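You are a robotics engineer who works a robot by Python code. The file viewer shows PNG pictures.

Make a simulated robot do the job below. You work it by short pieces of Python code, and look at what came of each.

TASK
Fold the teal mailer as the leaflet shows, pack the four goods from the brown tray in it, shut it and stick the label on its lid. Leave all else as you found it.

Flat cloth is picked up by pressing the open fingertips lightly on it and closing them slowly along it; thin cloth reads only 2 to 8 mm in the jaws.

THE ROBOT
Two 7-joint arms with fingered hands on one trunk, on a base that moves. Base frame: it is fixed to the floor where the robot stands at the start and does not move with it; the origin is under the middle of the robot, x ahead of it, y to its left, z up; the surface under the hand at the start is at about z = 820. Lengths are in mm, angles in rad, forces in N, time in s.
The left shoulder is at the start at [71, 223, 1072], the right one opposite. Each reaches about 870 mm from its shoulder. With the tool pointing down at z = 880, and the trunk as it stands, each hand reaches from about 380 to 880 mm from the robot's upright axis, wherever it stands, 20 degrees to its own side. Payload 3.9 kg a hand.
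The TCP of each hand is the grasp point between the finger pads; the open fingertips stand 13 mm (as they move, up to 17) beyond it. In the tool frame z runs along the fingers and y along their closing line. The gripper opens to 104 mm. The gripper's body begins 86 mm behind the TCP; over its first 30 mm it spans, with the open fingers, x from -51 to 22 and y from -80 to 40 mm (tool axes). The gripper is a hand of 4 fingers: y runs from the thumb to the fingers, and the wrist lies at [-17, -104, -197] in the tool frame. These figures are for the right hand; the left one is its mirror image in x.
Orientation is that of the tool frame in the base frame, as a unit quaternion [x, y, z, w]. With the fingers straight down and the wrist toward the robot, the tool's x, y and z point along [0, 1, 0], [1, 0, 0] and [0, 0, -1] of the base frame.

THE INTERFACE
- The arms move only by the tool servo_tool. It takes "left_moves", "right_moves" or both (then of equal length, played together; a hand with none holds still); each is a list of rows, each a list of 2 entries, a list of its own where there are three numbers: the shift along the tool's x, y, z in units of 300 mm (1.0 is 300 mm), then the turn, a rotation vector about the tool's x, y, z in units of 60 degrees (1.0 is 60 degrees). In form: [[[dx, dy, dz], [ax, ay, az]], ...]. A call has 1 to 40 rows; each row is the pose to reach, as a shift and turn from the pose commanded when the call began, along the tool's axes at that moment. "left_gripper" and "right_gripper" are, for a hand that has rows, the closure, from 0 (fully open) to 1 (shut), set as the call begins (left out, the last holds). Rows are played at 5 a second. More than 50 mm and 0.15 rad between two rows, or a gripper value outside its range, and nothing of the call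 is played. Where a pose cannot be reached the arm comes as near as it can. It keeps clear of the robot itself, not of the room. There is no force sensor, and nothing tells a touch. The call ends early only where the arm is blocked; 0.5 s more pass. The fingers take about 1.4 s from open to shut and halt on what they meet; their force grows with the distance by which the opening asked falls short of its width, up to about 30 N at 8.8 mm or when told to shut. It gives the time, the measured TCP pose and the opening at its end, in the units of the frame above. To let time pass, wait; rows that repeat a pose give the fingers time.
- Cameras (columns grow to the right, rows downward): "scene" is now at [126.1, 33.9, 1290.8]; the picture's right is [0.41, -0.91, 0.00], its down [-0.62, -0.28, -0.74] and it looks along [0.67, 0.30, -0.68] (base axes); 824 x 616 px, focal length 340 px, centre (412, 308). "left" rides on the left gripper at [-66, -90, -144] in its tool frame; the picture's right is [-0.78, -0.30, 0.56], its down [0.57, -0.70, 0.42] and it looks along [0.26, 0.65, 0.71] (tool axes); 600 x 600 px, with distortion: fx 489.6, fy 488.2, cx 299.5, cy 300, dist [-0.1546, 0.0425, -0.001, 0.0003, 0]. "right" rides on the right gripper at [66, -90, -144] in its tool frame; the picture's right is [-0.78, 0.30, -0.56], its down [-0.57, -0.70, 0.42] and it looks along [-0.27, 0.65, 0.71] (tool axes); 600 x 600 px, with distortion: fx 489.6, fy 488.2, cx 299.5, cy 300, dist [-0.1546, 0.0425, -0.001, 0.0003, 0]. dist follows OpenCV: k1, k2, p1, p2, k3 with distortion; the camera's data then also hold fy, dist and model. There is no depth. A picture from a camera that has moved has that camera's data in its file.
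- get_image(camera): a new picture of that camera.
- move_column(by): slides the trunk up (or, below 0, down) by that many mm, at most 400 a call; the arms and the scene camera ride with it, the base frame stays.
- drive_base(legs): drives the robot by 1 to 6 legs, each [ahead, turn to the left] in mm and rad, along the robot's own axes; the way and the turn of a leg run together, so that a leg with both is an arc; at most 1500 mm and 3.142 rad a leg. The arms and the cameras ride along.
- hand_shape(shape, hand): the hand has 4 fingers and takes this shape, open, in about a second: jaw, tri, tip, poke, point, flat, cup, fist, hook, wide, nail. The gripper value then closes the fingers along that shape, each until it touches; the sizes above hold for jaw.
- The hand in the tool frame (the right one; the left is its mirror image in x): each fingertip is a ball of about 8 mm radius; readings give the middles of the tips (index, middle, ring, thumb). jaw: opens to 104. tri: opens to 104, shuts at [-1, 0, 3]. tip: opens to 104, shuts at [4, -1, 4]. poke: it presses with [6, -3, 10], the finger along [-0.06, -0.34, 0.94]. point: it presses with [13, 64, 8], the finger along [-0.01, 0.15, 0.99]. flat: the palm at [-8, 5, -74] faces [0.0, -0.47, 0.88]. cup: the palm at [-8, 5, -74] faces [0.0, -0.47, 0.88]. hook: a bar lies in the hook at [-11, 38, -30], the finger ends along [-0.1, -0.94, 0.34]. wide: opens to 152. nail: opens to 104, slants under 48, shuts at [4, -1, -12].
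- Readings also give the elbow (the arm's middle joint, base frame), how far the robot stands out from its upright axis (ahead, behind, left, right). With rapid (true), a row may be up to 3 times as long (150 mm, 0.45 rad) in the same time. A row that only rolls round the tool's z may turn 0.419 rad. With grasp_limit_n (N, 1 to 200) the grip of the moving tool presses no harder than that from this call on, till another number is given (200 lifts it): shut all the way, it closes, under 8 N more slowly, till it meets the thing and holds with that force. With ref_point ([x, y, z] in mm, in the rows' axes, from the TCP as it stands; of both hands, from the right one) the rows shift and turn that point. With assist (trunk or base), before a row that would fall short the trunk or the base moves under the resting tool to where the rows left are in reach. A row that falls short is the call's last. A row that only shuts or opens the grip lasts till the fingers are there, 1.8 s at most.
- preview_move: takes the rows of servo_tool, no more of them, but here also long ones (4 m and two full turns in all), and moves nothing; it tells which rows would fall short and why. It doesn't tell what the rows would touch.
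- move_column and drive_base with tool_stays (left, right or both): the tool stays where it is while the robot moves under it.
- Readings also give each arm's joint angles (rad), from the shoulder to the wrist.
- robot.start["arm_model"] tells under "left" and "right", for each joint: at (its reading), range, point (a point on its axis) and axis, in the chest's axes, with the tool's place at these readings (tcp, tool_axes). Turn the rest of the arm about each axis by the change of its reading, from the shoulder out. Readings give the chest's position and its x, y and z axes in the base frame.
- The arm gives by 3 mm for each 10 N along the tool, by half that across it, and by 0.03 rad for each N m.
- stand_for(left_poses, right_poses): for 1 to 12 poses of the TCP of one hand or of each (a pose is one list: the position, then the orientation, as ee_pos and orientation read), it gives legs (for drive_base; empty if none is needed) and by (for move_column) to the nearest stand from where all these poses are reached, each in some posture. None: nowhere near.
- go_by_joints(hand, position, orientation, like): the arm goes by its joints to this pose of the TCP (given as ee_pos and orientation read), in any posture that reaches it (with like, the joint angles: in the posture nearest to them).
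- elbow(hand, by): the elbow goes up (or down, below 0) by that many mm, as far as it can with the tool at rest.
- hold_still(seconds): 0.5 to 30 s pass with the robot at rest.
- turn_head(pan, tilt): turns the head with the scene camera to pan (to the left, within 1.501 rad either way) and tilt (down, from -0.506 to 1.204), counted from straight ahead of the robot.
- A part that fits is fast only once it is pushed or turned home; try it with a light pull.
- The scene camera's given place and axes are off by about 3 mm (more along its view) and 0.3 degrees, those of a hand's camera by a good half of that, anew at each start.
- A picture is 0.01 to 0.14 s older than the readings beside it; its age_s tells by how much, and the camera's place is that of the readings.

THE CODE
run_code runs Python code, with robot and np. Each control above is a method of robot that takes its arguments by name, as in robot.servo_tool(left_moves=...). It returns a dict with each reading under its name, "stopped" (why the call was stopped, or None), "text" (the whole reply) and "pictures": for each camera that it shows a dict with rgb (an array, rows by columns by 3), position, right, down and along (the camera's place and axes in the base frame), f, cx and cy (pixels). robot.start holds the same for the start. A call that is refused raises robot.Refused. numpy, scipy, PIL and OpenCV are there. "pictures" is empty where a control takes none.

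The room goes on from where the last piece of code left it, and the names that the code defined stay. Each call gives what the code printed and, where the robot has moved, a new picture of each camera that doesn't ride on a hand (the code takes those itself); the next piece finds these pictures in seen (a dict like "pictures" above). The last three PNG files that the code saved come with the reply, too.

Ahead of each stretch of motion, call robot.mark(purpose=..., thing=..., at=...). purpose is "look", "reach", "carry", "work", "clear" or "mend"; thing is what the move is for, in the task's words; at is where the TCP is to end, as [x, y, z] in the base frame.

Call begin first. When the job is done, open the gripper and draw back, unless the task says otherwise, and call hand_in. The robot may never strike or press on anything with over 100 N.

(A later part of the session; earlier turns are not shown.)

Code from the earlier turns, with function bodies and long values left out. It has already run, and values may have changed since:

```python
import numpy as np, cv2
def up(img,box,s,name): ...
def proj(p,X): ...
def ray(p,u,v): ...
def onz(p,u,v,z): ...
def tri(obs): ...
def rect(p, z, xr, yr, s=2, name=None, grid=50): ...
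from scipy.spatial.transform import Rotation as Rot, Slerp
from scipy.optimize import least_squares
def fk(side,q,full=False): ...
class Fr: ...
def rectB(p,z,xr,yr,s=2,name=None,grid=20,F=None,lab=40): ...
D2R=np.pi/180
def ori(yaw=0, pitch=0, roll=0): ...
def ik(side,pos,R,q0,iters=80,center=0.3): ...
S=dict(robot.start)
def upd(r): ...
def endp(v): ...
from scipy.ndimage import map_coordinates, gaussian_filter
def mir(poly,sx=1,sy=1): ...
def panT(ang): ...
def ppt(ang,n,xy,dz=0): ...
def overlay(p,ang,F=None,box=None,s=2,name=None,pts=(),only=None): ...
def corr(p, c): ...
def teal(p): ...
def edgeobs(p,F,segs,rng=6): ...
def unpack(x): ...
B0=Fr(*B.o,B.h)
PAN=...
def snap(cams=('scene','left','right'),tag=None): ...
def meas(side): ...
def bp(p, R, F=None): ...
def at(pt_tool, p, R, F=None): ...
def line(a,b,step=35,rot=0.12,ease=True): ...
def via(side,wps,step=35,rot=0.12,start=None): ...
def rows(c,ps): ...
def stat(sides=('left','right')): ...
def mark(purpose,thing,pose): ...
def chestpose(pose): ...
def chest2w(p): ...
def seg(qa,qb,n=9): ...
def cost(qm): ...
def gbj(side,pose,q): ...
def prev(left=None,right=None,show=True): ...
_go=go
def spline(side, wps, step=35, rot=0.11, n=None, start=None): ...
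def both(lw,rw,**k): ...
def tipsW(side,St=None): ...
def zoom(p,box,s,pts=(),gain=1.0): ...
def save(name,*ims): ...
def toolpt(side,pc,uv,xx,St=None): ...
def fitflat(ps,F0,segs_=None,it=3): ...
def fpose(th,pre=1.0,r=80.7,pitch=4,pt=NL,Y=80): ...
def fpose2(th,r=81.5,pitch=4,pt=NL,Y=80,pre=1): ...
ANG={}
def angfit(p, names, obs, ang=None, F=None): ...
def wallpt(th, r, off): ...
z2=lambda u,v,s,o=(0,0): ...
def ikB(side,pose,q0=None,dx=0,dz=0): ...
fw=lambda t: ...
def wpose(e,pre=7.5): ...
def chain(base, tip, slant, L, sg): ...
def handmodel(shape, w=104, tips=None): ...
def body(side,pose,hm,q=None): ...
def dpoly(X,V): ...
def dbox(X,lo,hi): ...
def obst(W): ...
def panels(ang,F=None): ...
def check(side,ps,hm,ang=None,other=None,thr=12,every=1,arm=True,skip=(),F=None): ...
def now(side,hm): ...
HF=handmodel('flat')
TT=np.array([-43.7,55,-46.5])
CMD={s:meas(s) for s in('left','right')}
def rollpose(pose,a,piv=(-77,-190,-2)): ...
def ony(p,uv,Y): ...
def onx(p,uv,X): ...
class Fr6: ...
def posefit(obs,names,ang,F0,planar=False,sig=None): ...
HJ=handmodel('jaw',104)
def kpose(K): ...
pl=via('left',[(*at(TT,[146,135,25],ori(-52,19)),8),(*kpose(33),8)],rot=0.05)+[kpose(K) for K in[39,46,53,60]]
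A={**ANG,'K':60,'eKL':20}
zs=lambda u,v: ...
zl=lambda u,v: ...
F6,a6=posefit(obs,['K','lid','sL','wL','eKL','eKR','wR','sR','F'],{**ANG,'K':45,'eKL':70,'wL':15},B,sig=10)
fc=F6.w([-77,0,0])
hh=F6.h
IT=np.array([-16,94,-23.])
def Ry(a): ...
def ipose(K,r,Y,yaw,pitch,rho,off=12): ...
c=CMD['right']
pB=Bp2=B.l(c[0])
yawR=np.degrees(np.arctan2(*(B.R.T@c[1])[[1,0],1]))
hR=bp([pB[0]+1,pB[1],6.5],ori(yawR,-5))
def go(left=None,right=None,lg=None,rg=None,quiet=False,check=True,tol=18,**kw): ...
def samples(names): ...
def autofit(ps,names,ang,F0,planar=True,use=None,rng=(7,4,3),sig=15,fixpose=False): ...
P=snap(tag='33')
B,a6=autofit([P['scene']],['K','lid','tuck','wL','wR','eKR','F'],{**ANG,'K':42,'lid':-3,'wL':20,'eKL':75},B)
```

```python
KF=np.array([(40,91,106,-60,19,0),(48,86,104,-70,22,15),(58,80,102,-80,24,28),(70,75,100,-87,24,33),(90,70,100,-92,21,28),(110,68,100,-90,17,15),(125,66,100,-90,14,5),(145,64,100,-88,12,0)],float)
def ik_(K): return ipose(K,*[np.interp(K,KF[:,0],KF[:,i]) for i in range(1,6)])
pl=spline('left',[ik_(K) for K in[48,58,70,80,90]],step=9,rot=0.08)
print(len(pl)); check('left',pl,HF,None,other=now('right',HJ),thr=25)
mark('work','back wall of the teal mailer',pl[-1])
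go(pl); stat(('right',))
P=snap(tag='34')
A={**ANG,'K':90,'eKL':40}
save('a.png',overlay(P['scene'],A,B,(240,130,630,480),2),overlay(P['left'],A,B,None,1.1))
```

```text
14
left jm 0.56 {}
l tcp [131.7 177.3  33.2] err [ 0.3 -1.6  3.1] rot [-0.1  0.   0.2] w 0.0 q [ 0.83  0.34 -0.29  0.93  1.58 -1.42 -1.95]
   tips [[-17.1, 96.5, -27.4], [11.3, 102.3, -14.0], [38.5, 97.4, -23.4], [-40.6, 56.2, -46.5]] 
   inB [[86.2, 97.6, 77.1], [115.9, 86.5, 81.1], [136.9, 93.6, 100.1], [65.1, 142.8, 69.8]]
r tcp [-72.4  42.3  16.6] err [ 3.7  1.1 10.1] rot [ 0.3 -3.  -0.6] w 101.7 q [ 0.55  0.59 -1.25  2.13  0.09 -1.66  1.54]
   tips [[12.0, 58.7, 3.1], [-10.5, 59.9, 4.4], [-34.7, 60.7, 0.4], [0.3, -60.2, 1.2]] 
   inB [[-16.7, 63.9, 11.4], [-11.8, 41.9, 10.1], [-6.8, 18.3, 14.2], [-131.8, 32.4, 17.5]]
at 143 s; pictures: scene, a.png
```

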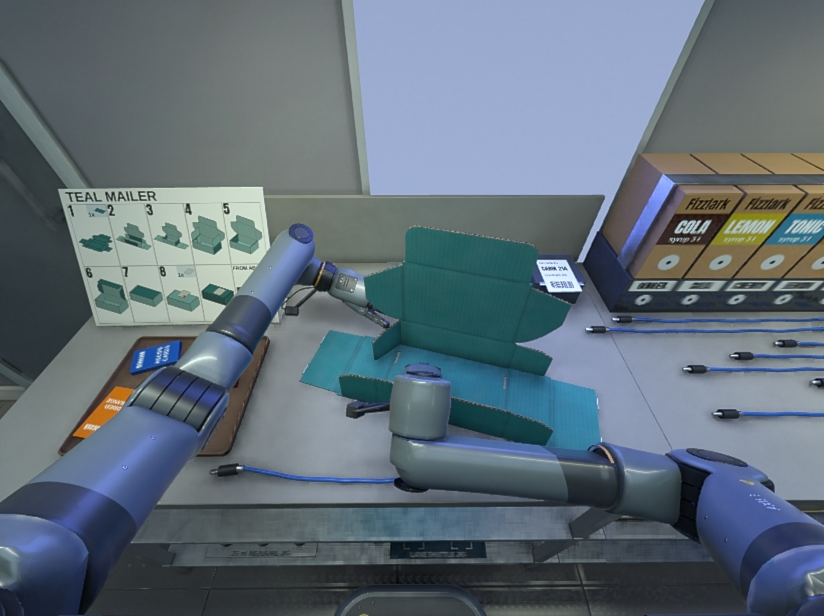

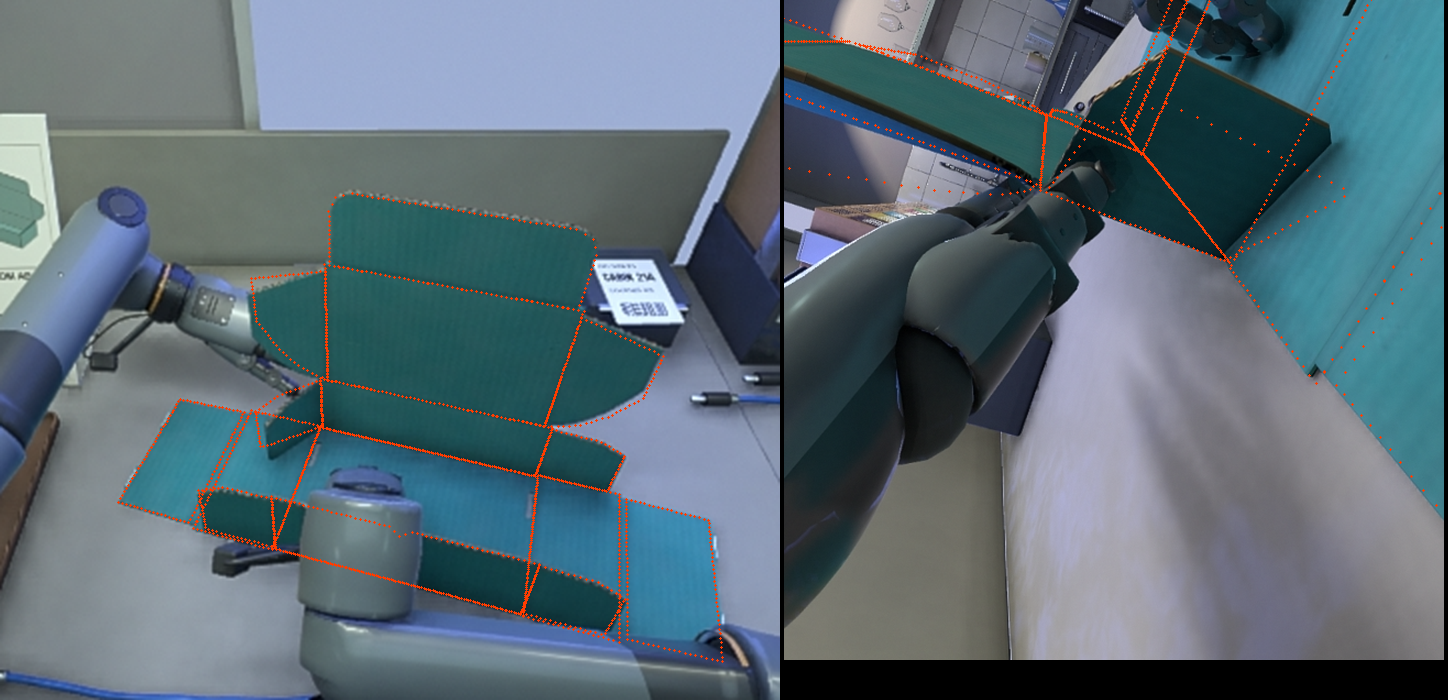

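```python
lp=P['left']; zl=lambda u,v:z2(u-784,v,1.1)
Bn,a6=autofit([P['scene']],['K','lid','wL','wR','eKR'],{**ANG,'K':90,'wL':5,'eKL':57},B)
F6,a6=posefit([(lp,'eKL',(140,189.5,-2),zl(1167,52)),(lp,'eKL',(82.4,189.5,-2),zl(1330,128)),(lp,'eKL',(153.4,164.5,-2),zl(1097,98)),(lp,'sL',(78.4,202.4),zl(1310,372)),(lp,'base',(78.4,119),zl(1226,260)),(P['scene'],'eKL',(140,189.5),z2(264,420,2,(240,130))),(P['scene'],'eKL',(82.4,189.5),z2(269,458,2,(240,130))),(P['scene'],'iR',(71.5,-288),z2(710,520,2,(240,130))),(P['scene'],'iL',(71.5,288),z2(181,399,2,(240,130)))],['eKL'],a6,Bn,planar=True)
T=panT(a6); R,t=T['eKL']; print('thumb in ear frame',((F6.l(tipsW('left')[3])-t)@R).round(1))
save('a.png',overlay(lp,a6,F6,(200,20,520,260),3.5,pts=tipsW('left')))
```

```text
pose [ 0.1 -1.2  0.1] {'K': (90.9, 0), 'lid': (-1.0, 0), 'wL': (18.0, 26), 'wR': (-8.6, 21), 'eKR': (3.3, 18)} n [214] med 0.24
pose [-0.1 -3.7  0.1] {'eKL': 55.6} res [4.6, 0.3, 4.2, 4.8, 1.1, -0.1, 0.1, 0.1, 0.1, 0.9, 2.1, 3.7, 1.9, 1.2, 1.4, -0.0, 1.1, 0.7]
thumb in ear frame [146.9 142.7 -19.2]
at 143 s; pictures: a.png
```

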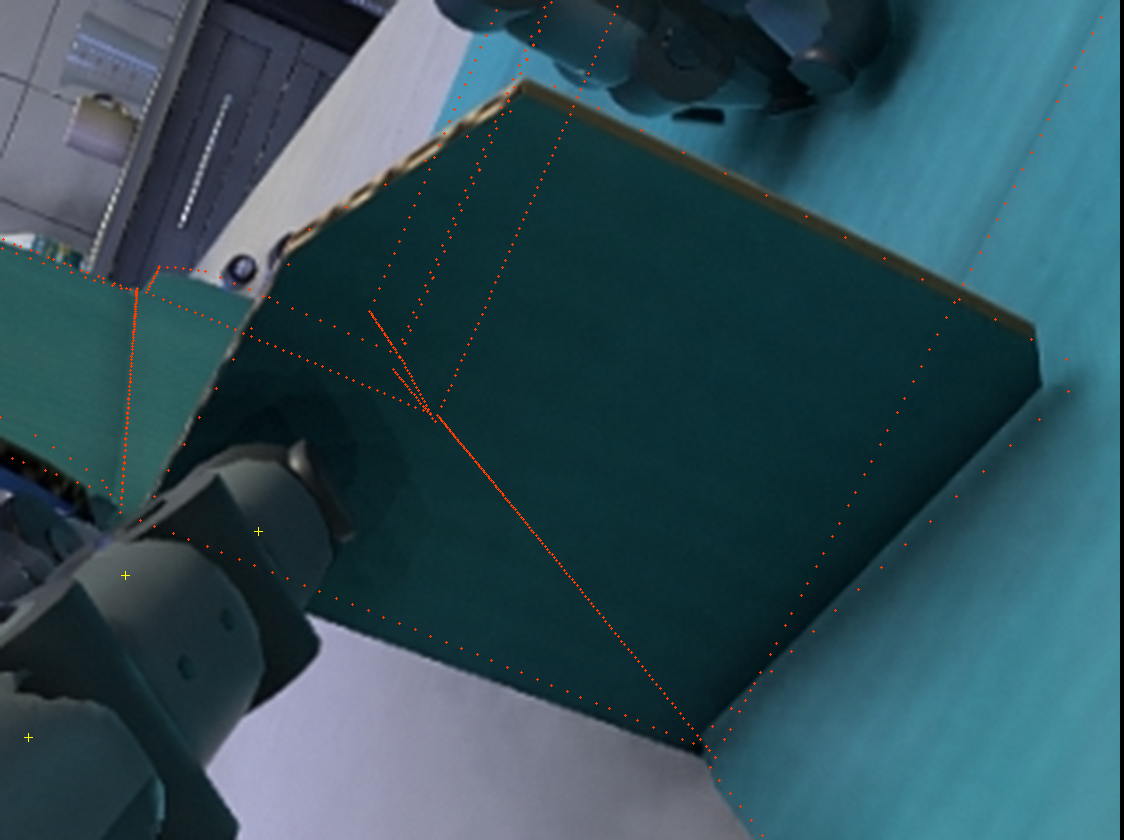

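```python
B=Bn
mark('work','back wall of the teal mailer',CMD['left'])
go([ik_(92.5)],quiet=True)
upd(robot.hold_still(seconds=12))
pl=spline('left',[ik_(K) for K in[82,70]],step=9,rot=0.08)
go(pl)
P=snap(tag='35')
Bn,a6=autofit([P['scene']],['K','wL','wR','eKR','eKL'],{**ANG,'K':74,'wL':10,'eKL':56},B,rng=(12,6,3))
save('a.png',overlay(P['scene'],a6,Bn,(240,130,630,480),2),overlay(P['left'],a6,Bn,None,1.1))
```

```text
l tcp [157.8 174.4  24.4] err [ 1.5 -2.8  1.2] rot [ 0.2 -0.  -0.4] w 0.0 q [ 0.94  0.28 -0.22  0.63  1.64 -1.38 -2.18]
   tips [[-16.5, 97.2, -26.6], [11.5, 101.9, -15.2], [38.5, 97.4, -23.4], [-40.6, 56.2, -46.5]] 
   inB [[112.1, 95.9, 70.9], [140.5, 88.2, 79.3], [159.7, 96.9, 98.5], [89.3, 140.3, 57.9]]
pose [-1.5  1.1  0.3] {'K': (73.3, 0), 'wL': (15.8, 17), 'wR': (-7.4, 24), 'eKR': (3.5, 19), 'eKL': (60.4, 10)} n [218] med 0.24
at 158 s; pictures: scene, a.png
```

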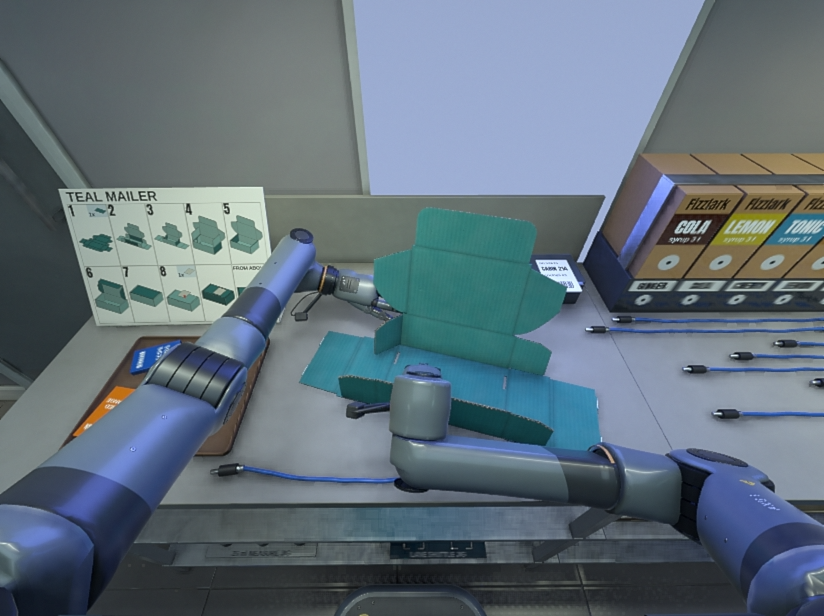

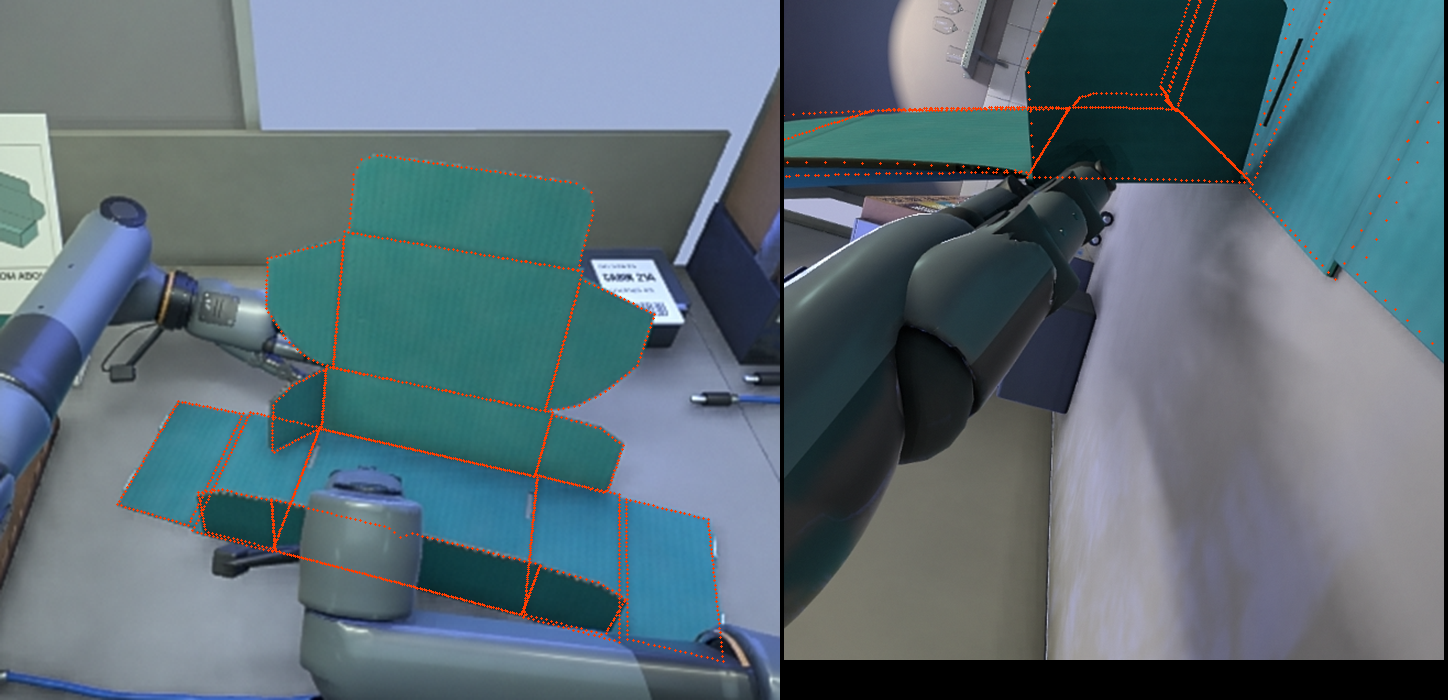

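```python
B=Bn; ANG.update(wL=16,wR=0,eKL=58,eKR=0)
def rel(pose_b,n,a_from,a_to):
    # pose (blank frame) rides with panel n from one fold state to another
    R1,t1=panT(a_from)[n]; R2,t2=panT(a_to)[n]; R=R2@R1.T
    return bp(R@(pose_b[0]-t1)+t2,R@pose_b[1])
def slot(K,e,out=0,up=0,pitch=15,dx=0):
    R=ori(-90,pitch); p=np.array([90.7+dx,105+out,54+up])-R@IT
    return rel((p,R),'eKL',{'K':90,'eKL':0},{'K':K,'eKL':e})
K0=57
for nm,po,K,e in[('pre',slot(K0,58,52,5),K0,58),('in',slot(K0,58),K0,58),('m1',slot(68,40),68,40),('m2',slot(80,20),80,20),('flat',slot(88,-5),88,-5),('110',slot(110,-8),110,-8),('140',slot(140,-5),140,-5)]:
    q,er,m,pts=ikB('left',po); print(nm,round(er),q.round(1),end=' '); check('left',[po],HF,{**ANG,'K':K,'eKL':e},other=now('right',HJ),thr=12)
w1=ipose(56,80,102,-78,24,26); w2=ipose(56,78,150,-72,22,20); w3=slot(K0+5,35,62,5); w4=slot(K0,52,58,5)
pl=spline('left',[w1,w2,w3,w4],step=20)
print(len(pl)); check('left',pl[3:],HF,{**ANG,'K':K0},other=now('right',HJ),thr=12); prev(pl)
```

```text
pre 0 [ 0.7  0.8 -0.7  1.7  1.3 -1.3  0.1] left jm 0.47 {'eKL': (3, 'i1', 0)}
in 0 [ 0.7  0.7 -0.7  1.5  1.3 -1.3  0. ] left jm 0.54 {'table': (10, 'r2', 0), 'K': (3, 'i1', 0), 'eKL': (0, 't1', 0), 'wL': (7, 'i0', 0)}
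m1 0 [ 0.7  0.6 -0.6  1.4  1.5 -1.2 -0.5] left jm 0.64 {'K': (3, 'i1', 0), 'eKL': (0, 't1', 0), 'wL': (7, 'i0', 0)}
m2 0 [ 0.8  0.5 -0.6  1.   1.6 -1.3 -1.1] left jm 0.58 {'K': (3, 'i1', 0), 'eKL': (0, 't1', 0), 'wL': (11, 'i0', 0)}
flat 36 [ 1.2  0.2 -0.5  0.2  1.6 -1.6 -1.8] left jm -36.33 {'K': (2, 'i2', 0), 'eKL': (0, 't1', 0)}
110 0 [ 0.9  0.5 -0.5  1.   1.7 -1.4 -1.8] left jm 0.53 {'K': (2, 'i2', 0), 'eKL': (0, 't1', 0)}
140 0 [ 0.5  0.6 -0.4  1.5  1.6 -1.1 -2.1] left jm 0.82 {'K': (2, 'i2', 0), 'eKL': (0, 't1', 0)}
17
left jm 0.59 {'K': (11, 'i2', 0), 'eKL': (8, 'i2', 13), 'wL': (11, 'i1', 0)}
every row is in reach
at 158 s; pictures: scene
```

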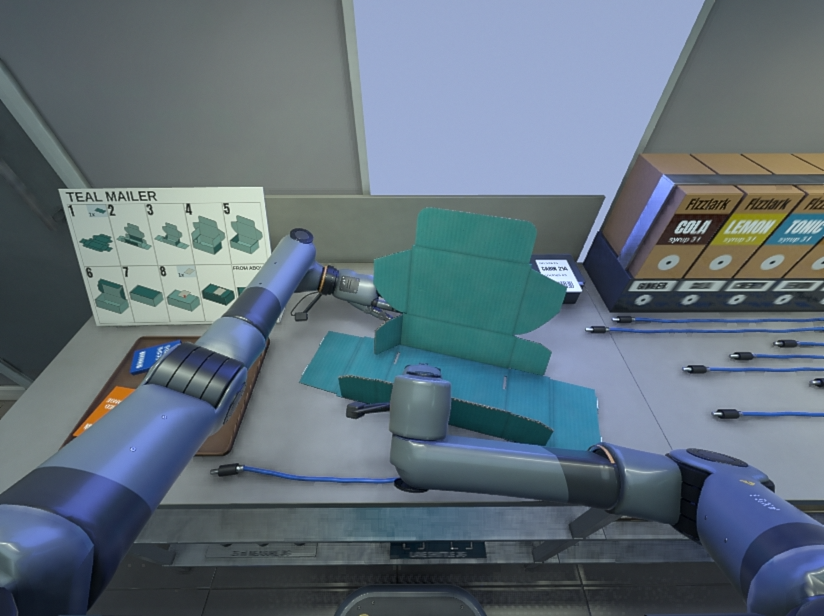

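```python
mark('mend','rear ear of the teal mailer',pl[-1])
go(pl,quiet=True)
turn=float(B.h-np.arctan2(S['chest axes'][0][1],S['chest axes'][0][0])); print(turn)
r=upd(robot.drive_base(legs=[[0,max(turn,-0.26)]],tool_stays='both'))
stat(); print(S['robot x, y, heading'],B.l(S['chest position']))
P=snap(tag='36')
Bn,a6=autofit([P['scene']],['K','wL','wR','eKR','eKL'],{**ANG,'K':57},B,rng=(12,6,3))
save('a.png',overlay(P['scene'],a6,Bn,(200,150,590,480),2),overlay(P['left'],a6,Bn,None,1.1))
```

```text
-0.27176926293056114
l tcp [ 14.2 221.4  57.7] err [1.5 0.3 1.1] rot [-0.  -0.2  0. ] w 96.3 q [ 0.23  0.9  -0.17  1.83  1.35 -1.44 -0.1 ]
   tips [[-17.5, 95.9, -24.9], [10.3, 102.8, -14.7], [38.5, 97.4, -23.4], [-40.6, 56.2, -46.5]] 
   inB [[88.8, 154.6, 67.8], [104.9, 170.8, 47.7], [118.4, 197.6, 47.4], [53.5, 163.5, 103.2]]
r tcp [-70.   40.9  15.4] err [ 4.4 -0.8  8.9] rot [ 0.  -3.  -0.9] w 101.7 q [ 0.69  0.33 -1.35  1.94  0.12 -1.6   1.43]
   tips [[12.0, 58.7, 3.1], [-11.3, 58.9, 4.1], [-34.7, 60.7, 0.4], [0.3, -60.2, 1.2]] 
   inB [[-14.0, 61.8, 10.1], [-10.2, 38.8, 9.2], [-4.7, 16.1, 13.1], [-129.5, 31.8, 16.3]]
[172.2, 336.6, -0.44] [-490.92390596  -65.97285559  382.26062573]
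pose [1.3 1.5 0.2] {'K': (64.2, 0), 'wL': (11.1, 33), 'wR': (-8.0, 22), 'eKR': (5.1, 19), 'eKL': (59.5, 12)} n [271] med 0.2
at 165 s; pictures: scene, a.png
```

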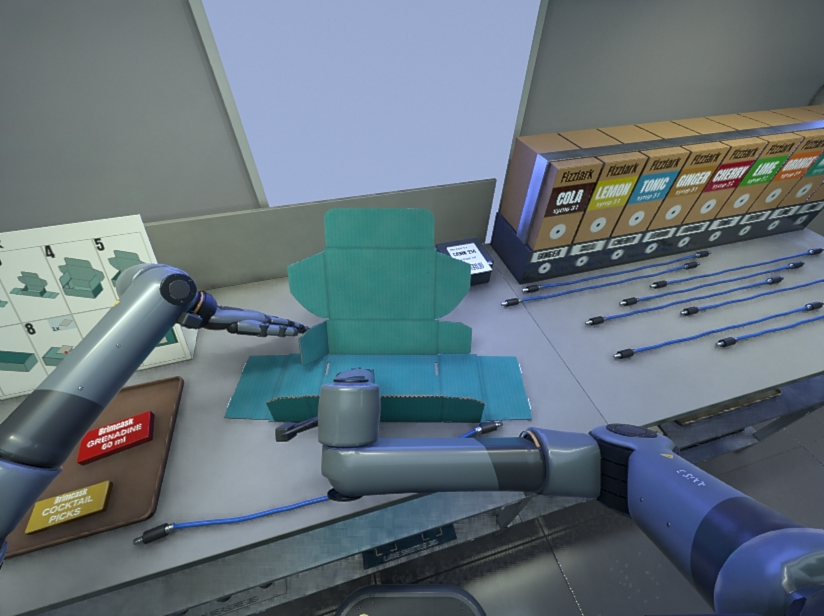

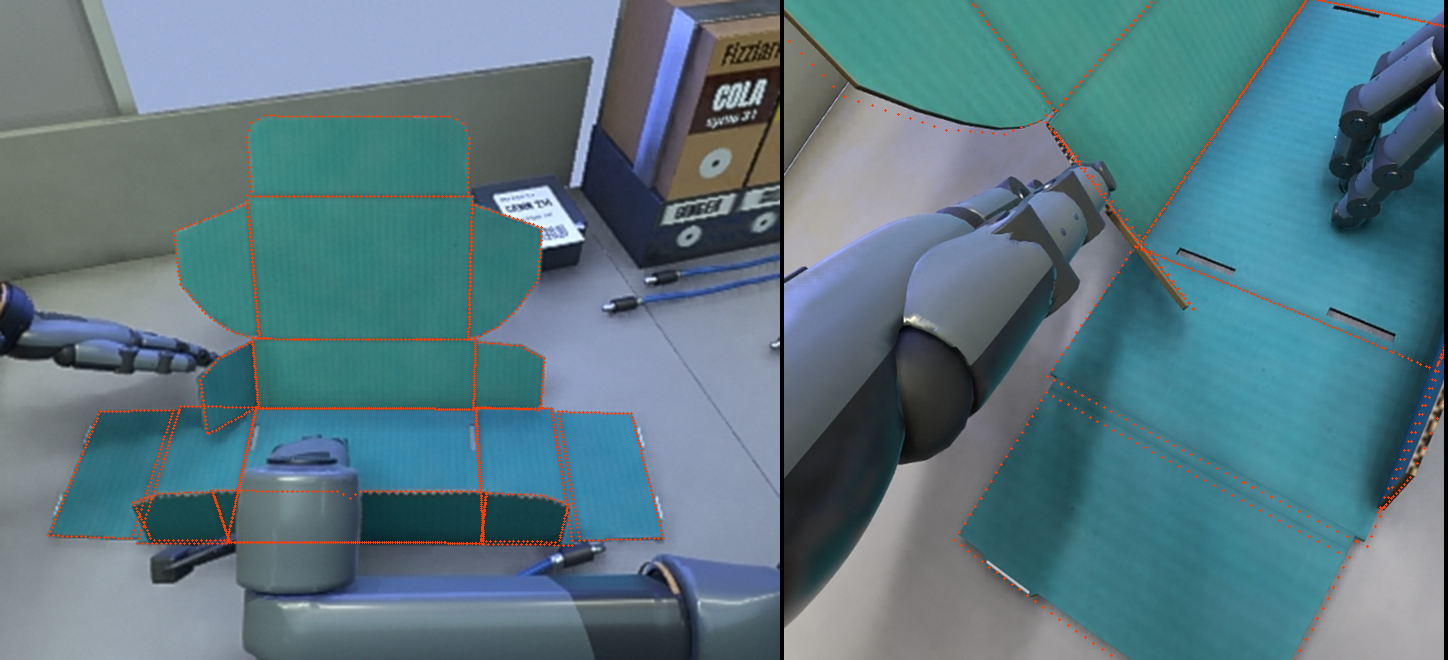

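```python
B=Bn; ANG.update(K=64,eKL=58.5,wL=16)
CMD={s:meas(s) for s in('left','right')}
c=CMD['right']; hR=(c[0]+[0,0,-7],c[1]@Rot.from_euler('x',2*D2R).as_matrix())
pl=via('left',[(*slot(64,58,50,4),8),(*slot(64,58,20,2),8),(*slot(64,58,0,0),6)],rot=0.05)
check('left',pl,HF,ANG,other=now('right',HJ),thr=10)
mark('mend','rear ear of the teal mailer',pl[-1])
go(pl,line(c,hR,step=2))
P=snap(tag='37')
save('a.png',overlay(P['scene'],ANG,B,(200,270,420,420),3.5),overlay(P['left'],ANG,B,(100,0,500,400),1.6))
for K,e in[(80,20),(88,-8),(100,-10),(140,-5)]:
    q,er,m,pts=ikB('left',slot(K,e)); print(K,round(er),q.round(1))
```

```text
left jm 0.49 {'K': (3, 'i1', 11), 'eKL': (-1, 't1', 11), 'wL': (7, 'i0', 11)}
l tcp [ 38.2 181.2  28. ] err [-0.8  0.3  1.2] rot [ 0.3  0.  -0.1] w 96.3 q [ 0.21  0.82 -0.28  1.89  1.09 -1.26  0.02]
   tips [[-17.5, 95.9, -24.9], [10.3, 102.8, -14.7], [38.5, 97.4, -23.4], [-40.6, 56.2, -46.5]] 
   inB [[116.9, 120.5, 43.5], [133.7, 139.2, 26.5], [144.6, 167.0, 29.1], [77.1, 124.1, 74.8]]
r tcp [-71.5  43.6  15.2] err [-0.4  3.9  6.8] rot [ 0.2 -1.9 -0.2] w 101.7 q [ 0.69  0.32 -1.34  1.93  0.12 -1.6   1.43]
   tips [[12.0, 58.7, 3.1], [-10.7, 62.7, 4.2], [-34.7, 60.7, 0.4], [0.3, -60.2, 1.2]] 
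   inB [[-15.4, 64.1, 9.8], [-8.1, 42.2, 8.7], [-6.4, 18.2, 12.9], [-131.1, 35.0, 16.2]]
80 0 [ 0.5  0.8 -0.3  1.4  1.7 -1.3 -1. ]
88 0 [ 0.9  0.6 -0.5  0.7  1.7 -1.6 -1.7]
100 0 [ 0.7  0.7 -0.4  1.1  1.8 -1.5 -1.7]
140 0 [ 0.1  0.8 -0.1  1.7  1.7 -1.  -2.1]
at 168 s; pictures: scene, a.png
```

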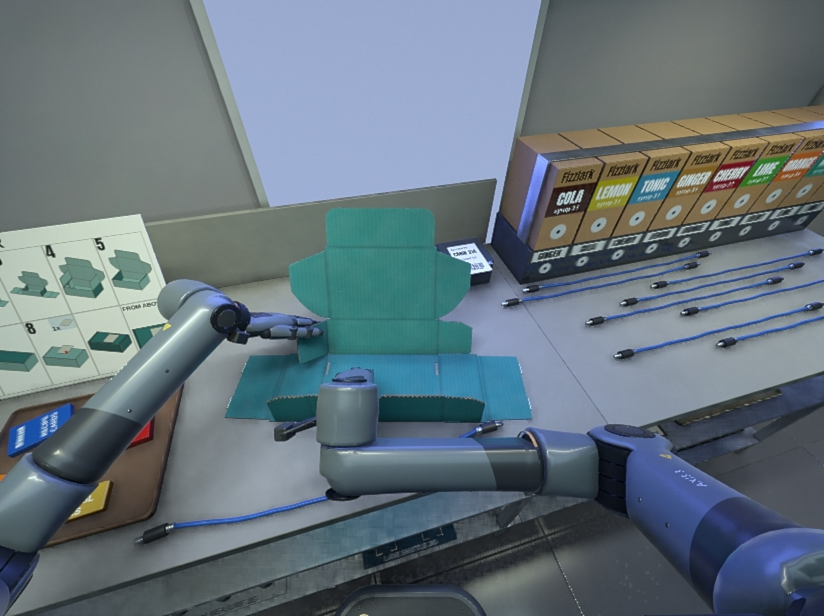

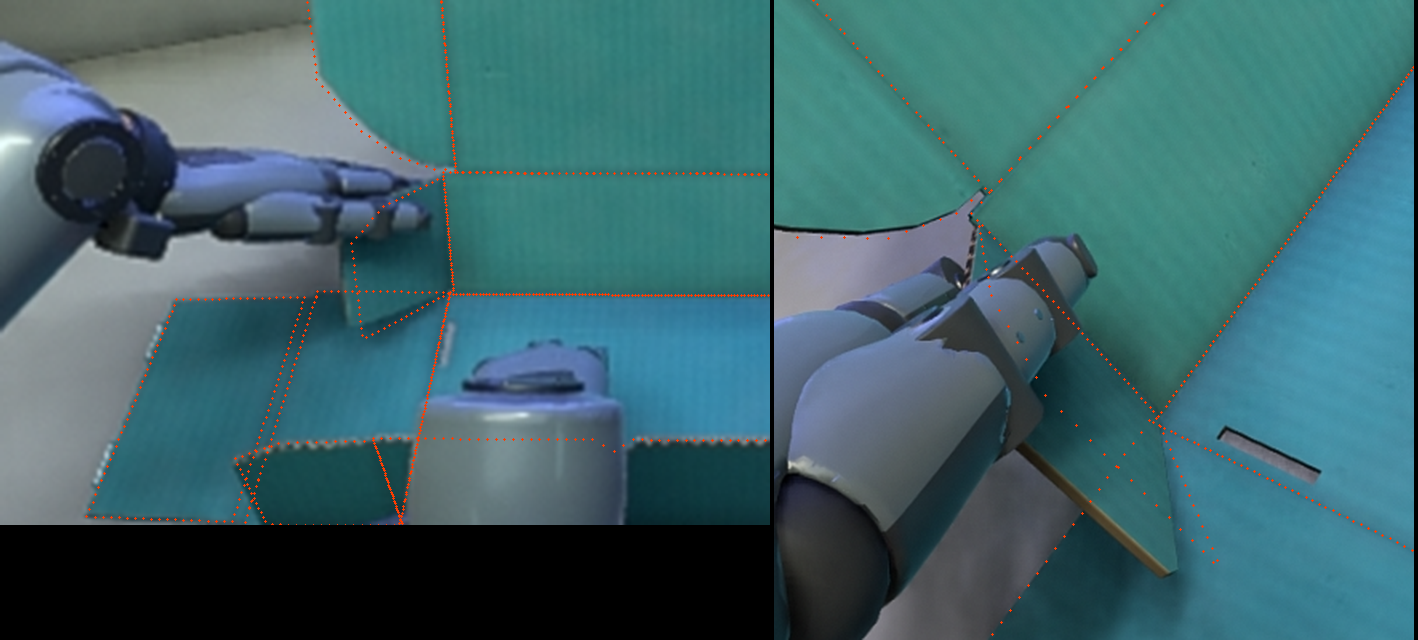

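```python
pl=spline('left',[slot(K,e) for K,e in[(70,44),(77,28),(84,13),(91,0),(96,-3)]],step=15,rot=0.1)
check('left',pl,HF,None,other=now('right',HJ),thr=20)
mark('work','back wall of the teal mailer',pl[-1])
go(pl); stat(('right',))
P=snap(tag='38')
A={**ANG,'K':96,'eKL':0}
save('a.png',overlay(P['scene'],A,B,(200,200,500,430),2.6),overlay(P['left'],A,B,(100,0,600,400),1.5))
```

```text
left jm 0.54 {'table': (18, 'r2', 0)}
l tcp [109.6 188.5  11.2] err [0.1 0.3 0.2] rot [-0.2  0.2  0.1] w 96.3 q [ 0.61  0.66 -0.26  1.14  1.64 -1.53 -1.56]
   tips [[-15.7, 95.4, -23.8], [10.9, 102.8, -15.3], [38.5, 97.4, -23.4], [-40.1, 56.4, -47.1]] 
   inB [[84.9, 103.6, 56.8], [111.5, 92.9, 53.3], [138.6, 98.9, 62.5], [61.5, 148.5, 66.8]]
r tcp [-68.7  42.   16.1] err [2.4 2.3 7.7] rot [ 0.1 -2.1 -0.1] w 101.7 q [ 0.69  0.32 -1.34  1.92  0.12 -1.6   1.43]
   tips [[12.0, 58.7, 3.1], [-11.5, 60.0, 4.0], [-34.7, 60.7, 0.4], [0.3, -60.2, 1.2]] 
   inB [[-12.6, 62.6, 10.8], [-7.8, 39.6, 10.2], [-3.5, 16.8, 14.0], [-128.2, 33.3, 16.9]]
at 171 s; pictures: scene, a.png
```

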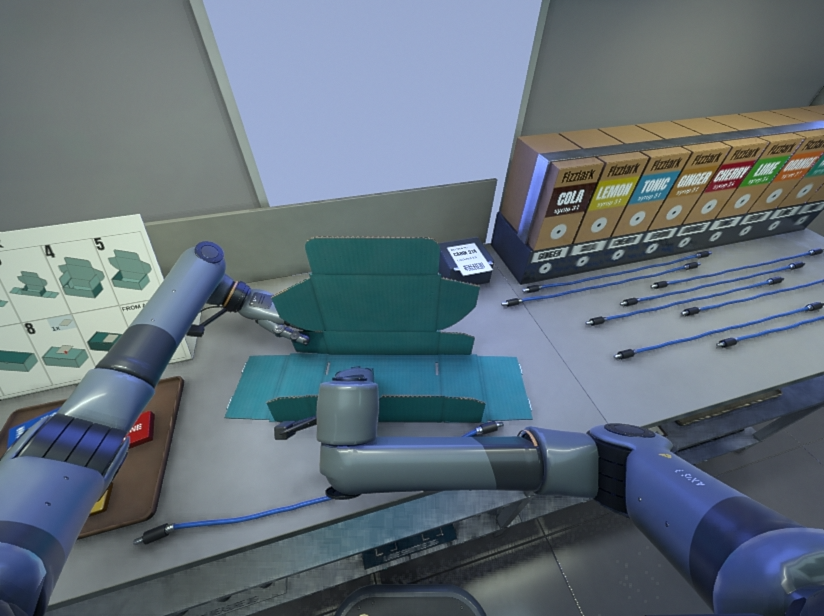

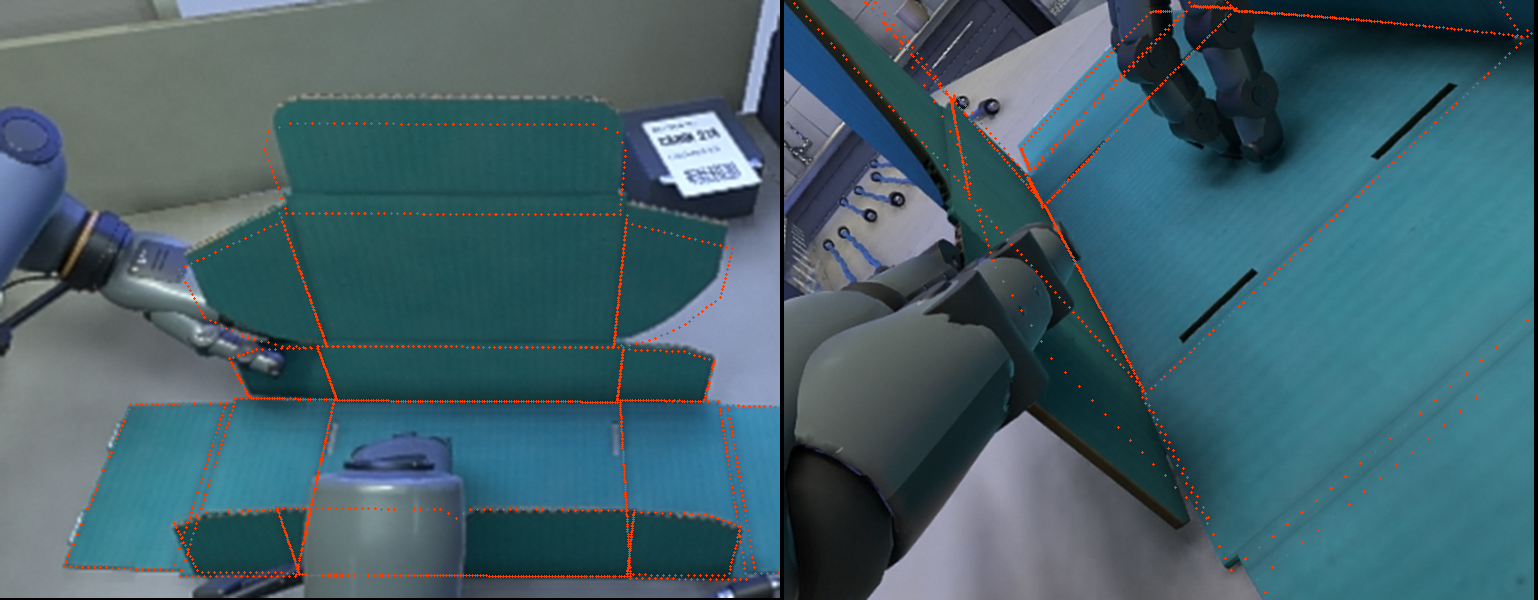

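```python
Ks=[103,110,117,124,130,135,139,142]
pl=[slot(K,-2) for K in Ks]
check('left',pl,HF,None,other=now('right',HJ),thr=20)
mark('work','back wall of the teal mailer',pl[-1])
go(pl); stat(('right',))
P=snap(tag='39')
A={**ANG,'K':138,'eKL':0}
save('a.png',overlay(P['scene'],A,B,(180,280,560,500),2.2),overlay(P['left'],A,B,(100,0,600,400),1.4))
```

```text
left jm 0.59 {}
l tcp [ 92.9 190.6  32.1] err [1.9 1.8 2. ] rot [-0.2  0.5  0.5] w 96.3 q [ 0.06  0.63  0.    1.75  1.61 -1.08 -2.08]
   tips [[-15.8, 94.6, -23.9], [10.7, 99.4, -13.1], [38.5, 97.4, -23.4], [-40.1, 56.4, -47.1]] 
   inB [[44.6, 105.6, 47.3], [68.2, 97.6, 62.2], [78.2, 101.4, 89.9], [20.3, 149.1, 37.1]]
r tcp [-68.7  41.9  15.8] err [2.4 2.2 7.4] rot [ 0.1 -2.1 -0.1] w 101.7 q [ 0.69  0.32 -1.34  1.92  0.12 -1.6   1.42]
   tips [[12.0, 58.7, 3.1], [-10.7, 60.2, 3.1], [-34.7, 60.7, 0.4], [0.3, -60.2, 1.2]] 
   inB [[-12.6, 62.5, 10.5], [-7.7, 40.3, 10.8], [-3.5, 16.7, 13.7], [-128.3, 33.1, 16.6]]
at 173 s; pictures: scene, a.png
```

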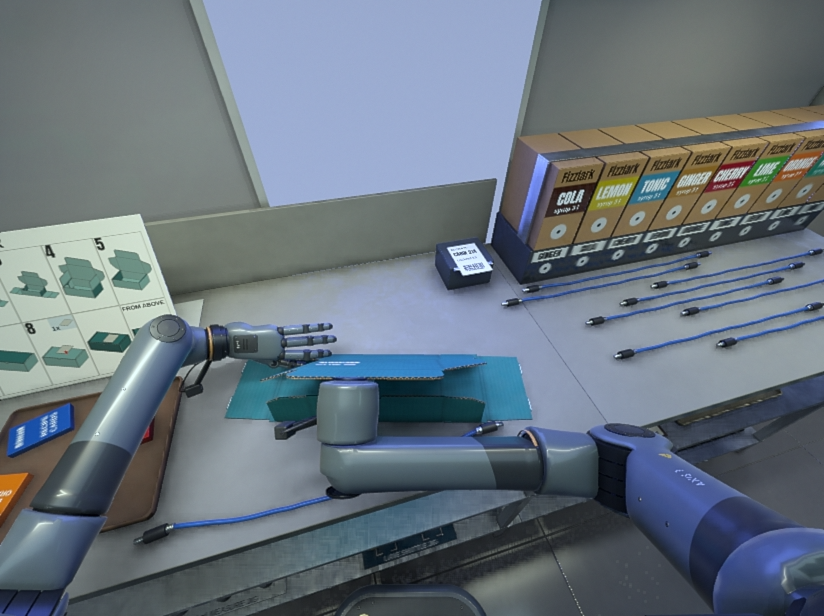

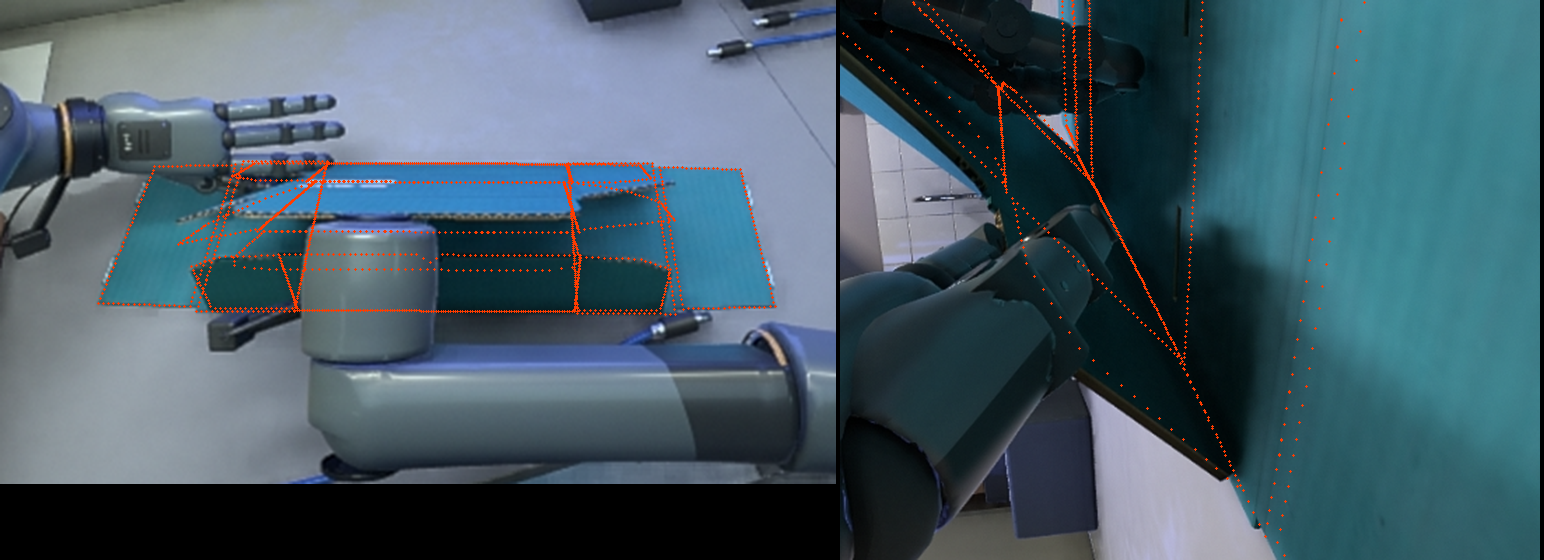

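```python
pl=[slot(K,-2) for K in[145,147,147,147,147,142,135,127,119,111,103,96]]
mark('work','back wall of the teal mailer',slot(147,-2))
go(pl,quiet=True)
pl=spline('left',[slot(90,12),slot(88,35),slot(88,45,25,2),slot(88,48,62,8)],step=20)
check('left',pl,HF,None,other=now('right',HJ),thr=20)
mark('clear','back wall of the teal mailer',pl[-1])
go(pl)
P=snap(tag='40')
Bn,a6=autofit([P['scene']],['K','lid','wL','wR','eKR'],{**ANG,'K':92,'lid':-5,'eKL':40},B,rng=(14,7,3))
save('a.png',overlay(P['scene'],a6,Bn,(180,180,560,460),2.2),overlay(P['left'],a6,Bn,None,1.05))
```

```text
left jm 0.44 {}
l tcp [ -1.5 228.5  20.8] err [ 1.2 -0.9  2.5] rot [-0.4  0.3  0.7] w 0.0 q [-0.21  0.82 -0.01  2.07  1.24 -0.93 -0.52]
   tips [[-16.4, 97.4, -26.6], [10.7, 101.4, -13.0], [38.5, 97.4, -23.4], [-41.8, 56.1, -46.9]] 
   inB [[55.2, 159.0, 70.0], [78.2, 174.4, 56.8], [91.9, 199.7, 65.1], [5.0, 169.8, 80.8]]
pose [-0.6  0.3  0.5] {'K': (105.4, 0), 'lid': (-43.6, 37), 'wL': (25.1, 1), 'wR': (5.9, 6), 'eKR': (-1.2, 19)} n [178] med 0.17
at 180 s; pictures: scene, a.png
```

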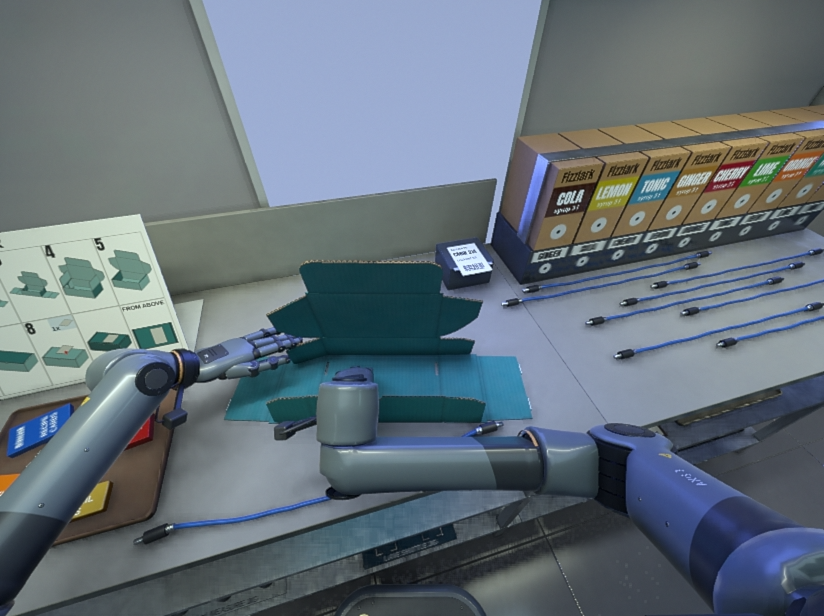

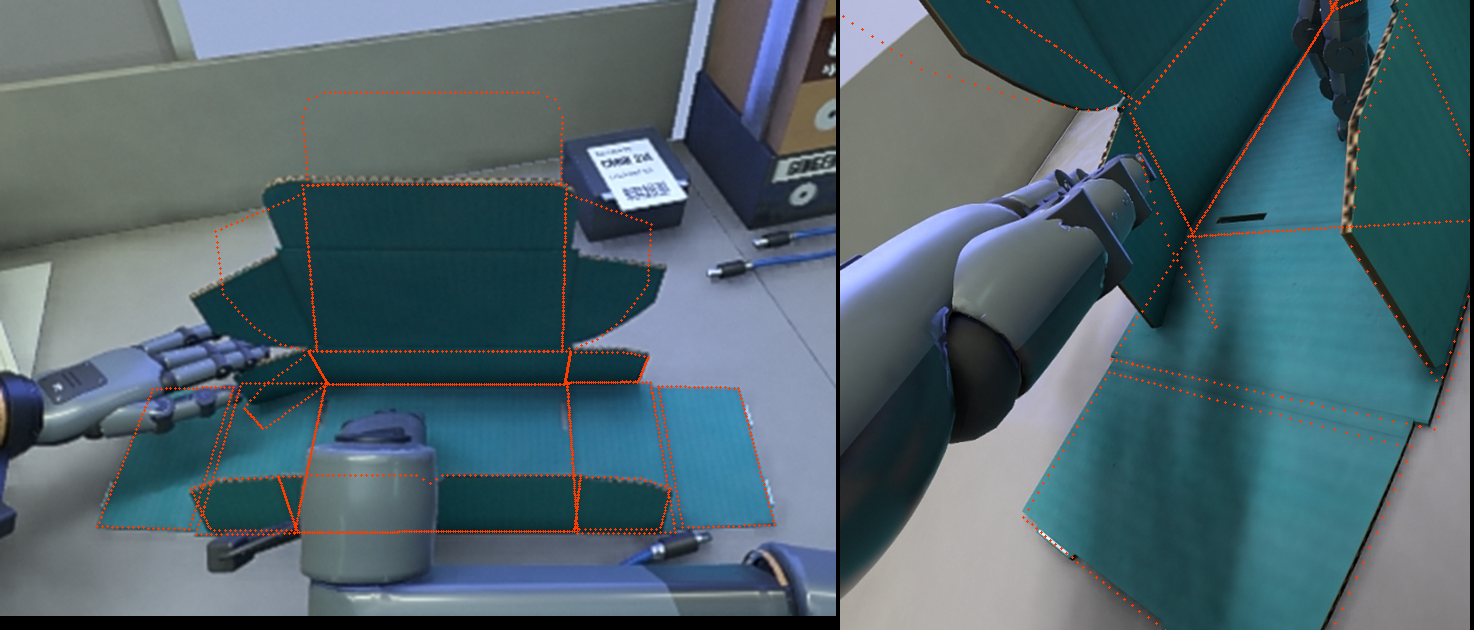

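```python
sp=P['scene']; lp=P['left']; zs=lambda u,v:z2(u,v,2.2,(180,180)); zl=lambda u,v:z2(u-840,v,1.05)
Bn,a6=autofit([sp],['K','lid','wL','wR','eKR'],{**ANG,'K':103,'lid':-2,'wL':12,'eKL':20},B,rng=(5,3))
F6,a7=posefit([(lp,'eKL',(82.4,189.5,-1),zl(1158,326)),(lp,'base',(78.4,119),zl(1190,233)),(lp,'sL',(78.4,202.4),zl(1110,355)),(lp,'eFL',(-140,189.5,-1),zl(1347,232)),(lp,'eFL',(-82,189.5,-1),zl(1437,371)),(sp,'eKL',(140,189.5),zs(237,378)),(sp,'iR',(71.5,-288),zs(740,388)),(sp,'iL',(-71.5,288),zs(97,527))],['eKL','F','eFL'],a6,Bn,planar=True)
B=Bn; ANG.update({k:a7[k] for k in['K','lid','wL','eKL']}); print(ANG)
save('a.png',overlay(sp,ANG,B,(180,220,560,460),2.2),overlay(lp,ANG,B,None,1))
MT=np.array([10.7,101.5,-14.])
def earpose(wall,sg,e,l,z,yaw,pitch,pt,off=10.5,rho=0):
    # wall=+1 back, -1 front; sg=+1 left
    c,s=np.cos(e*D2R),np.sin(e*D2R)
    p=[wall*(77-l*s+off*c),sg*(117.2+l*c+off*s),z]
    return at(pt,p,Ry(rho)@ori(yaw,pitch))
RE=[(12,76,20,-98,3,IT),(25,62,20,-98,3,IT),(50,60,20,-95,0,IT),(75,58,20,-88,0,MT),(100,58,20,-80,-3,MT),(130,58,20,-68,-6,MT)]
FE=[(0,60,20,-40,0,MT),(30,60,20,-55,0,MT),(60,58,20,-70,0,MT),(95,58,20,-85,0,MT),(130,60,20,-95,-3,IT)]
HJ=handmodel('jaw',104); hR2=bp([-72,-25,8],ori(0,-4)); oR=body('right',hR2,HJ)
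for w,L,nm in[(1,RE,'eKL'),(-1,FE,'eFL')]:
    for e,l,z,yw,pt,tp in L:
        print(nm,e,end=' '); check('left',[earpose(w,1,e,l,z,yw,pt,tp)],HF,{**ANG,'K':93 if e>30 or w<0 else 99,'F':92,'eKL':92,nm:e},other=oR,thr=9)
```

```text
pose [-0.5 -0.7  0.5] {'K': (103.6, 0), 'lid': (-2.1, 0), 'wL': (14.2, 18), 'wR': (-6.7, 32), 'eKR': (0.8, 18)} n [237] med 0.23
pose [ 1.4 -2.2  0.2] {'eKL': 17.4, 'F': 96.4, 'eFL': 0.7} res [-0.1, 2.8, 0.0, -0.6, 1.7, -0.6, 0.1, 2.0, 0.0, -0.3, 0.0, 0.2, 0.2, -1.0, 2.0, -0.6]
{'F': 95, 'wL': 14.2, 'wR': 0, 'eKL': 17.4, 'eKR': 0, 'K': 103.6, 'lid': -2.1}
eKL 12 left jm 0.38 {'table': (6, 'm2', 0), 'leaflet': (-6, 'wrist', 0), 'eKL': (4, 'i2', 0)}
eKL 25 left jm 0.41 {'table': (6, 'm2', 0), 'eKL': (4, 'i2', 0), 'sL': (5, 'm2', 0)}
eKL 50 left jm 0.49 {'table': (5, 'm2', 0), 'eKL': (2, 'i2', 0), 'sL': (3, 'm2', 0)}
eKL 75 left jm 0.6 {'eKL': (1, 'm2', 0)}
eKL 100 left jm 0.61 {'eKL': (1, 'm2', 0)}
eKL 130 left jm 0.44 {'eKL': (-1, 'r2', 0)}
eFL 0 left jm 0.02 {'eFL': (1, 'm2', 0)}
eFL 30 left jm 0.22 {'eFL': (1, 'm2', 0)}
eFL 60 left jm 0.41 {'eFL': (1, 'm2', 0)}
eFL 95 left jm 0.59 {'eFL': (1, 'm2', 0), 'eKL': (9, 'r2', 0)}
eFL 130 left jm 0.62 {'table': (5, 'm2', 0), 'base': (2, 'm2', 0), 'eFL': (0, 'i2', 0), 'eKL': (-12, 'r0', 0)}
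at 180 s; pictures: a.png
```

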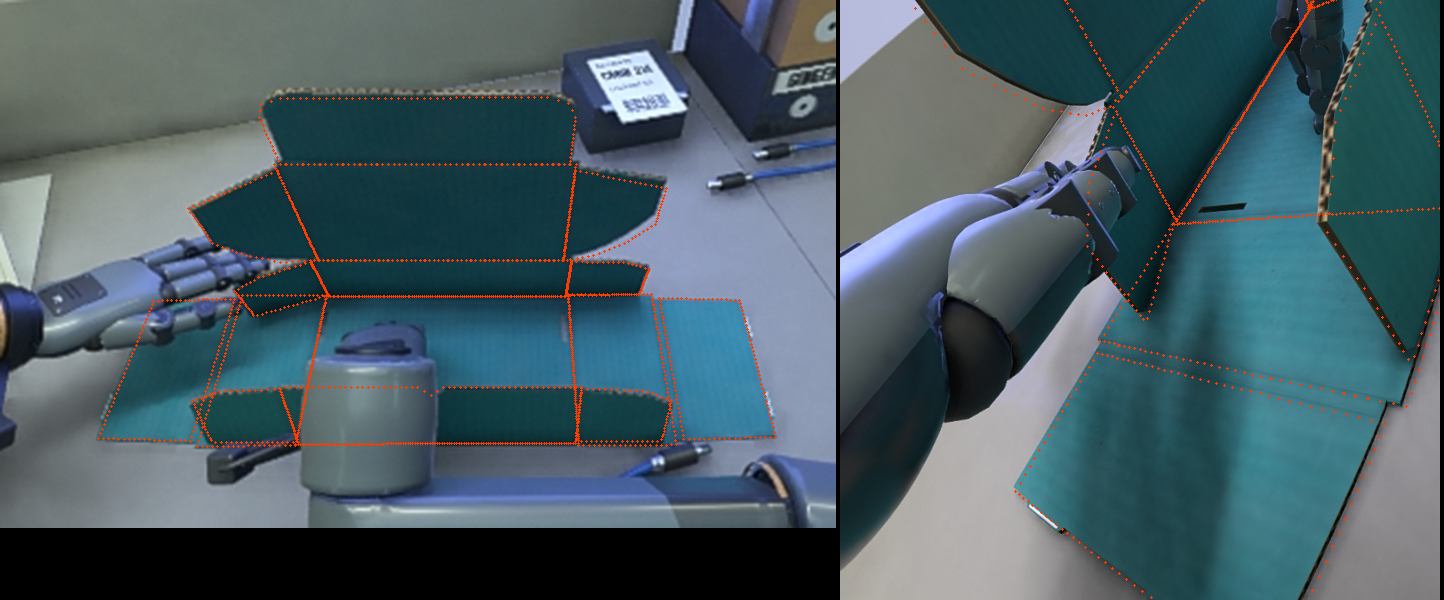

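```python
RE=[(10,66,21,-88,0,IT),(25,62,20,-90,0,IT),(50,60,20,-90,0,IT),(75,58,20,-86,0,MT),(100,58,20,-80,-3,MT),(130,58,20,-70,-6,MT)]
st=at(IT,[88,186,30],ori(-84,2))
c=CMD['right']; cB=B.l(c[0]); hR2=bp([-72,-25,7.5],ori(0,-5))
r1=bp([cB[0]-1,cB[1]-4,25],ori(4,-3)); r2=bp([-72,-22,25],ori(0,-3))
pl,pr=both([at(IT,[80,182,60],ori(-70,8)),st],[r1,r2,hR2],step=14)
check('left',pl,HF,ANG,thr=10); check('right',pr,HJ,ANG,thr=8)
pl2=spline('left',[earpose(1,1,*r) for r in RE],step=12,start=st)
check('left',pl2,HF,None,other=oR,thr=15)
```

```text
left jm 0.51 {'eKL': (-2, 'i1', 0)}
right jm 0.32 {'table': (-7, 'm2', 8), 'base': (-9, 'm2', 8)}
left jm 0.45 {'table': (5, 'm2', 2)}
at 180 s; pictures: none, as the robot has not moved
```

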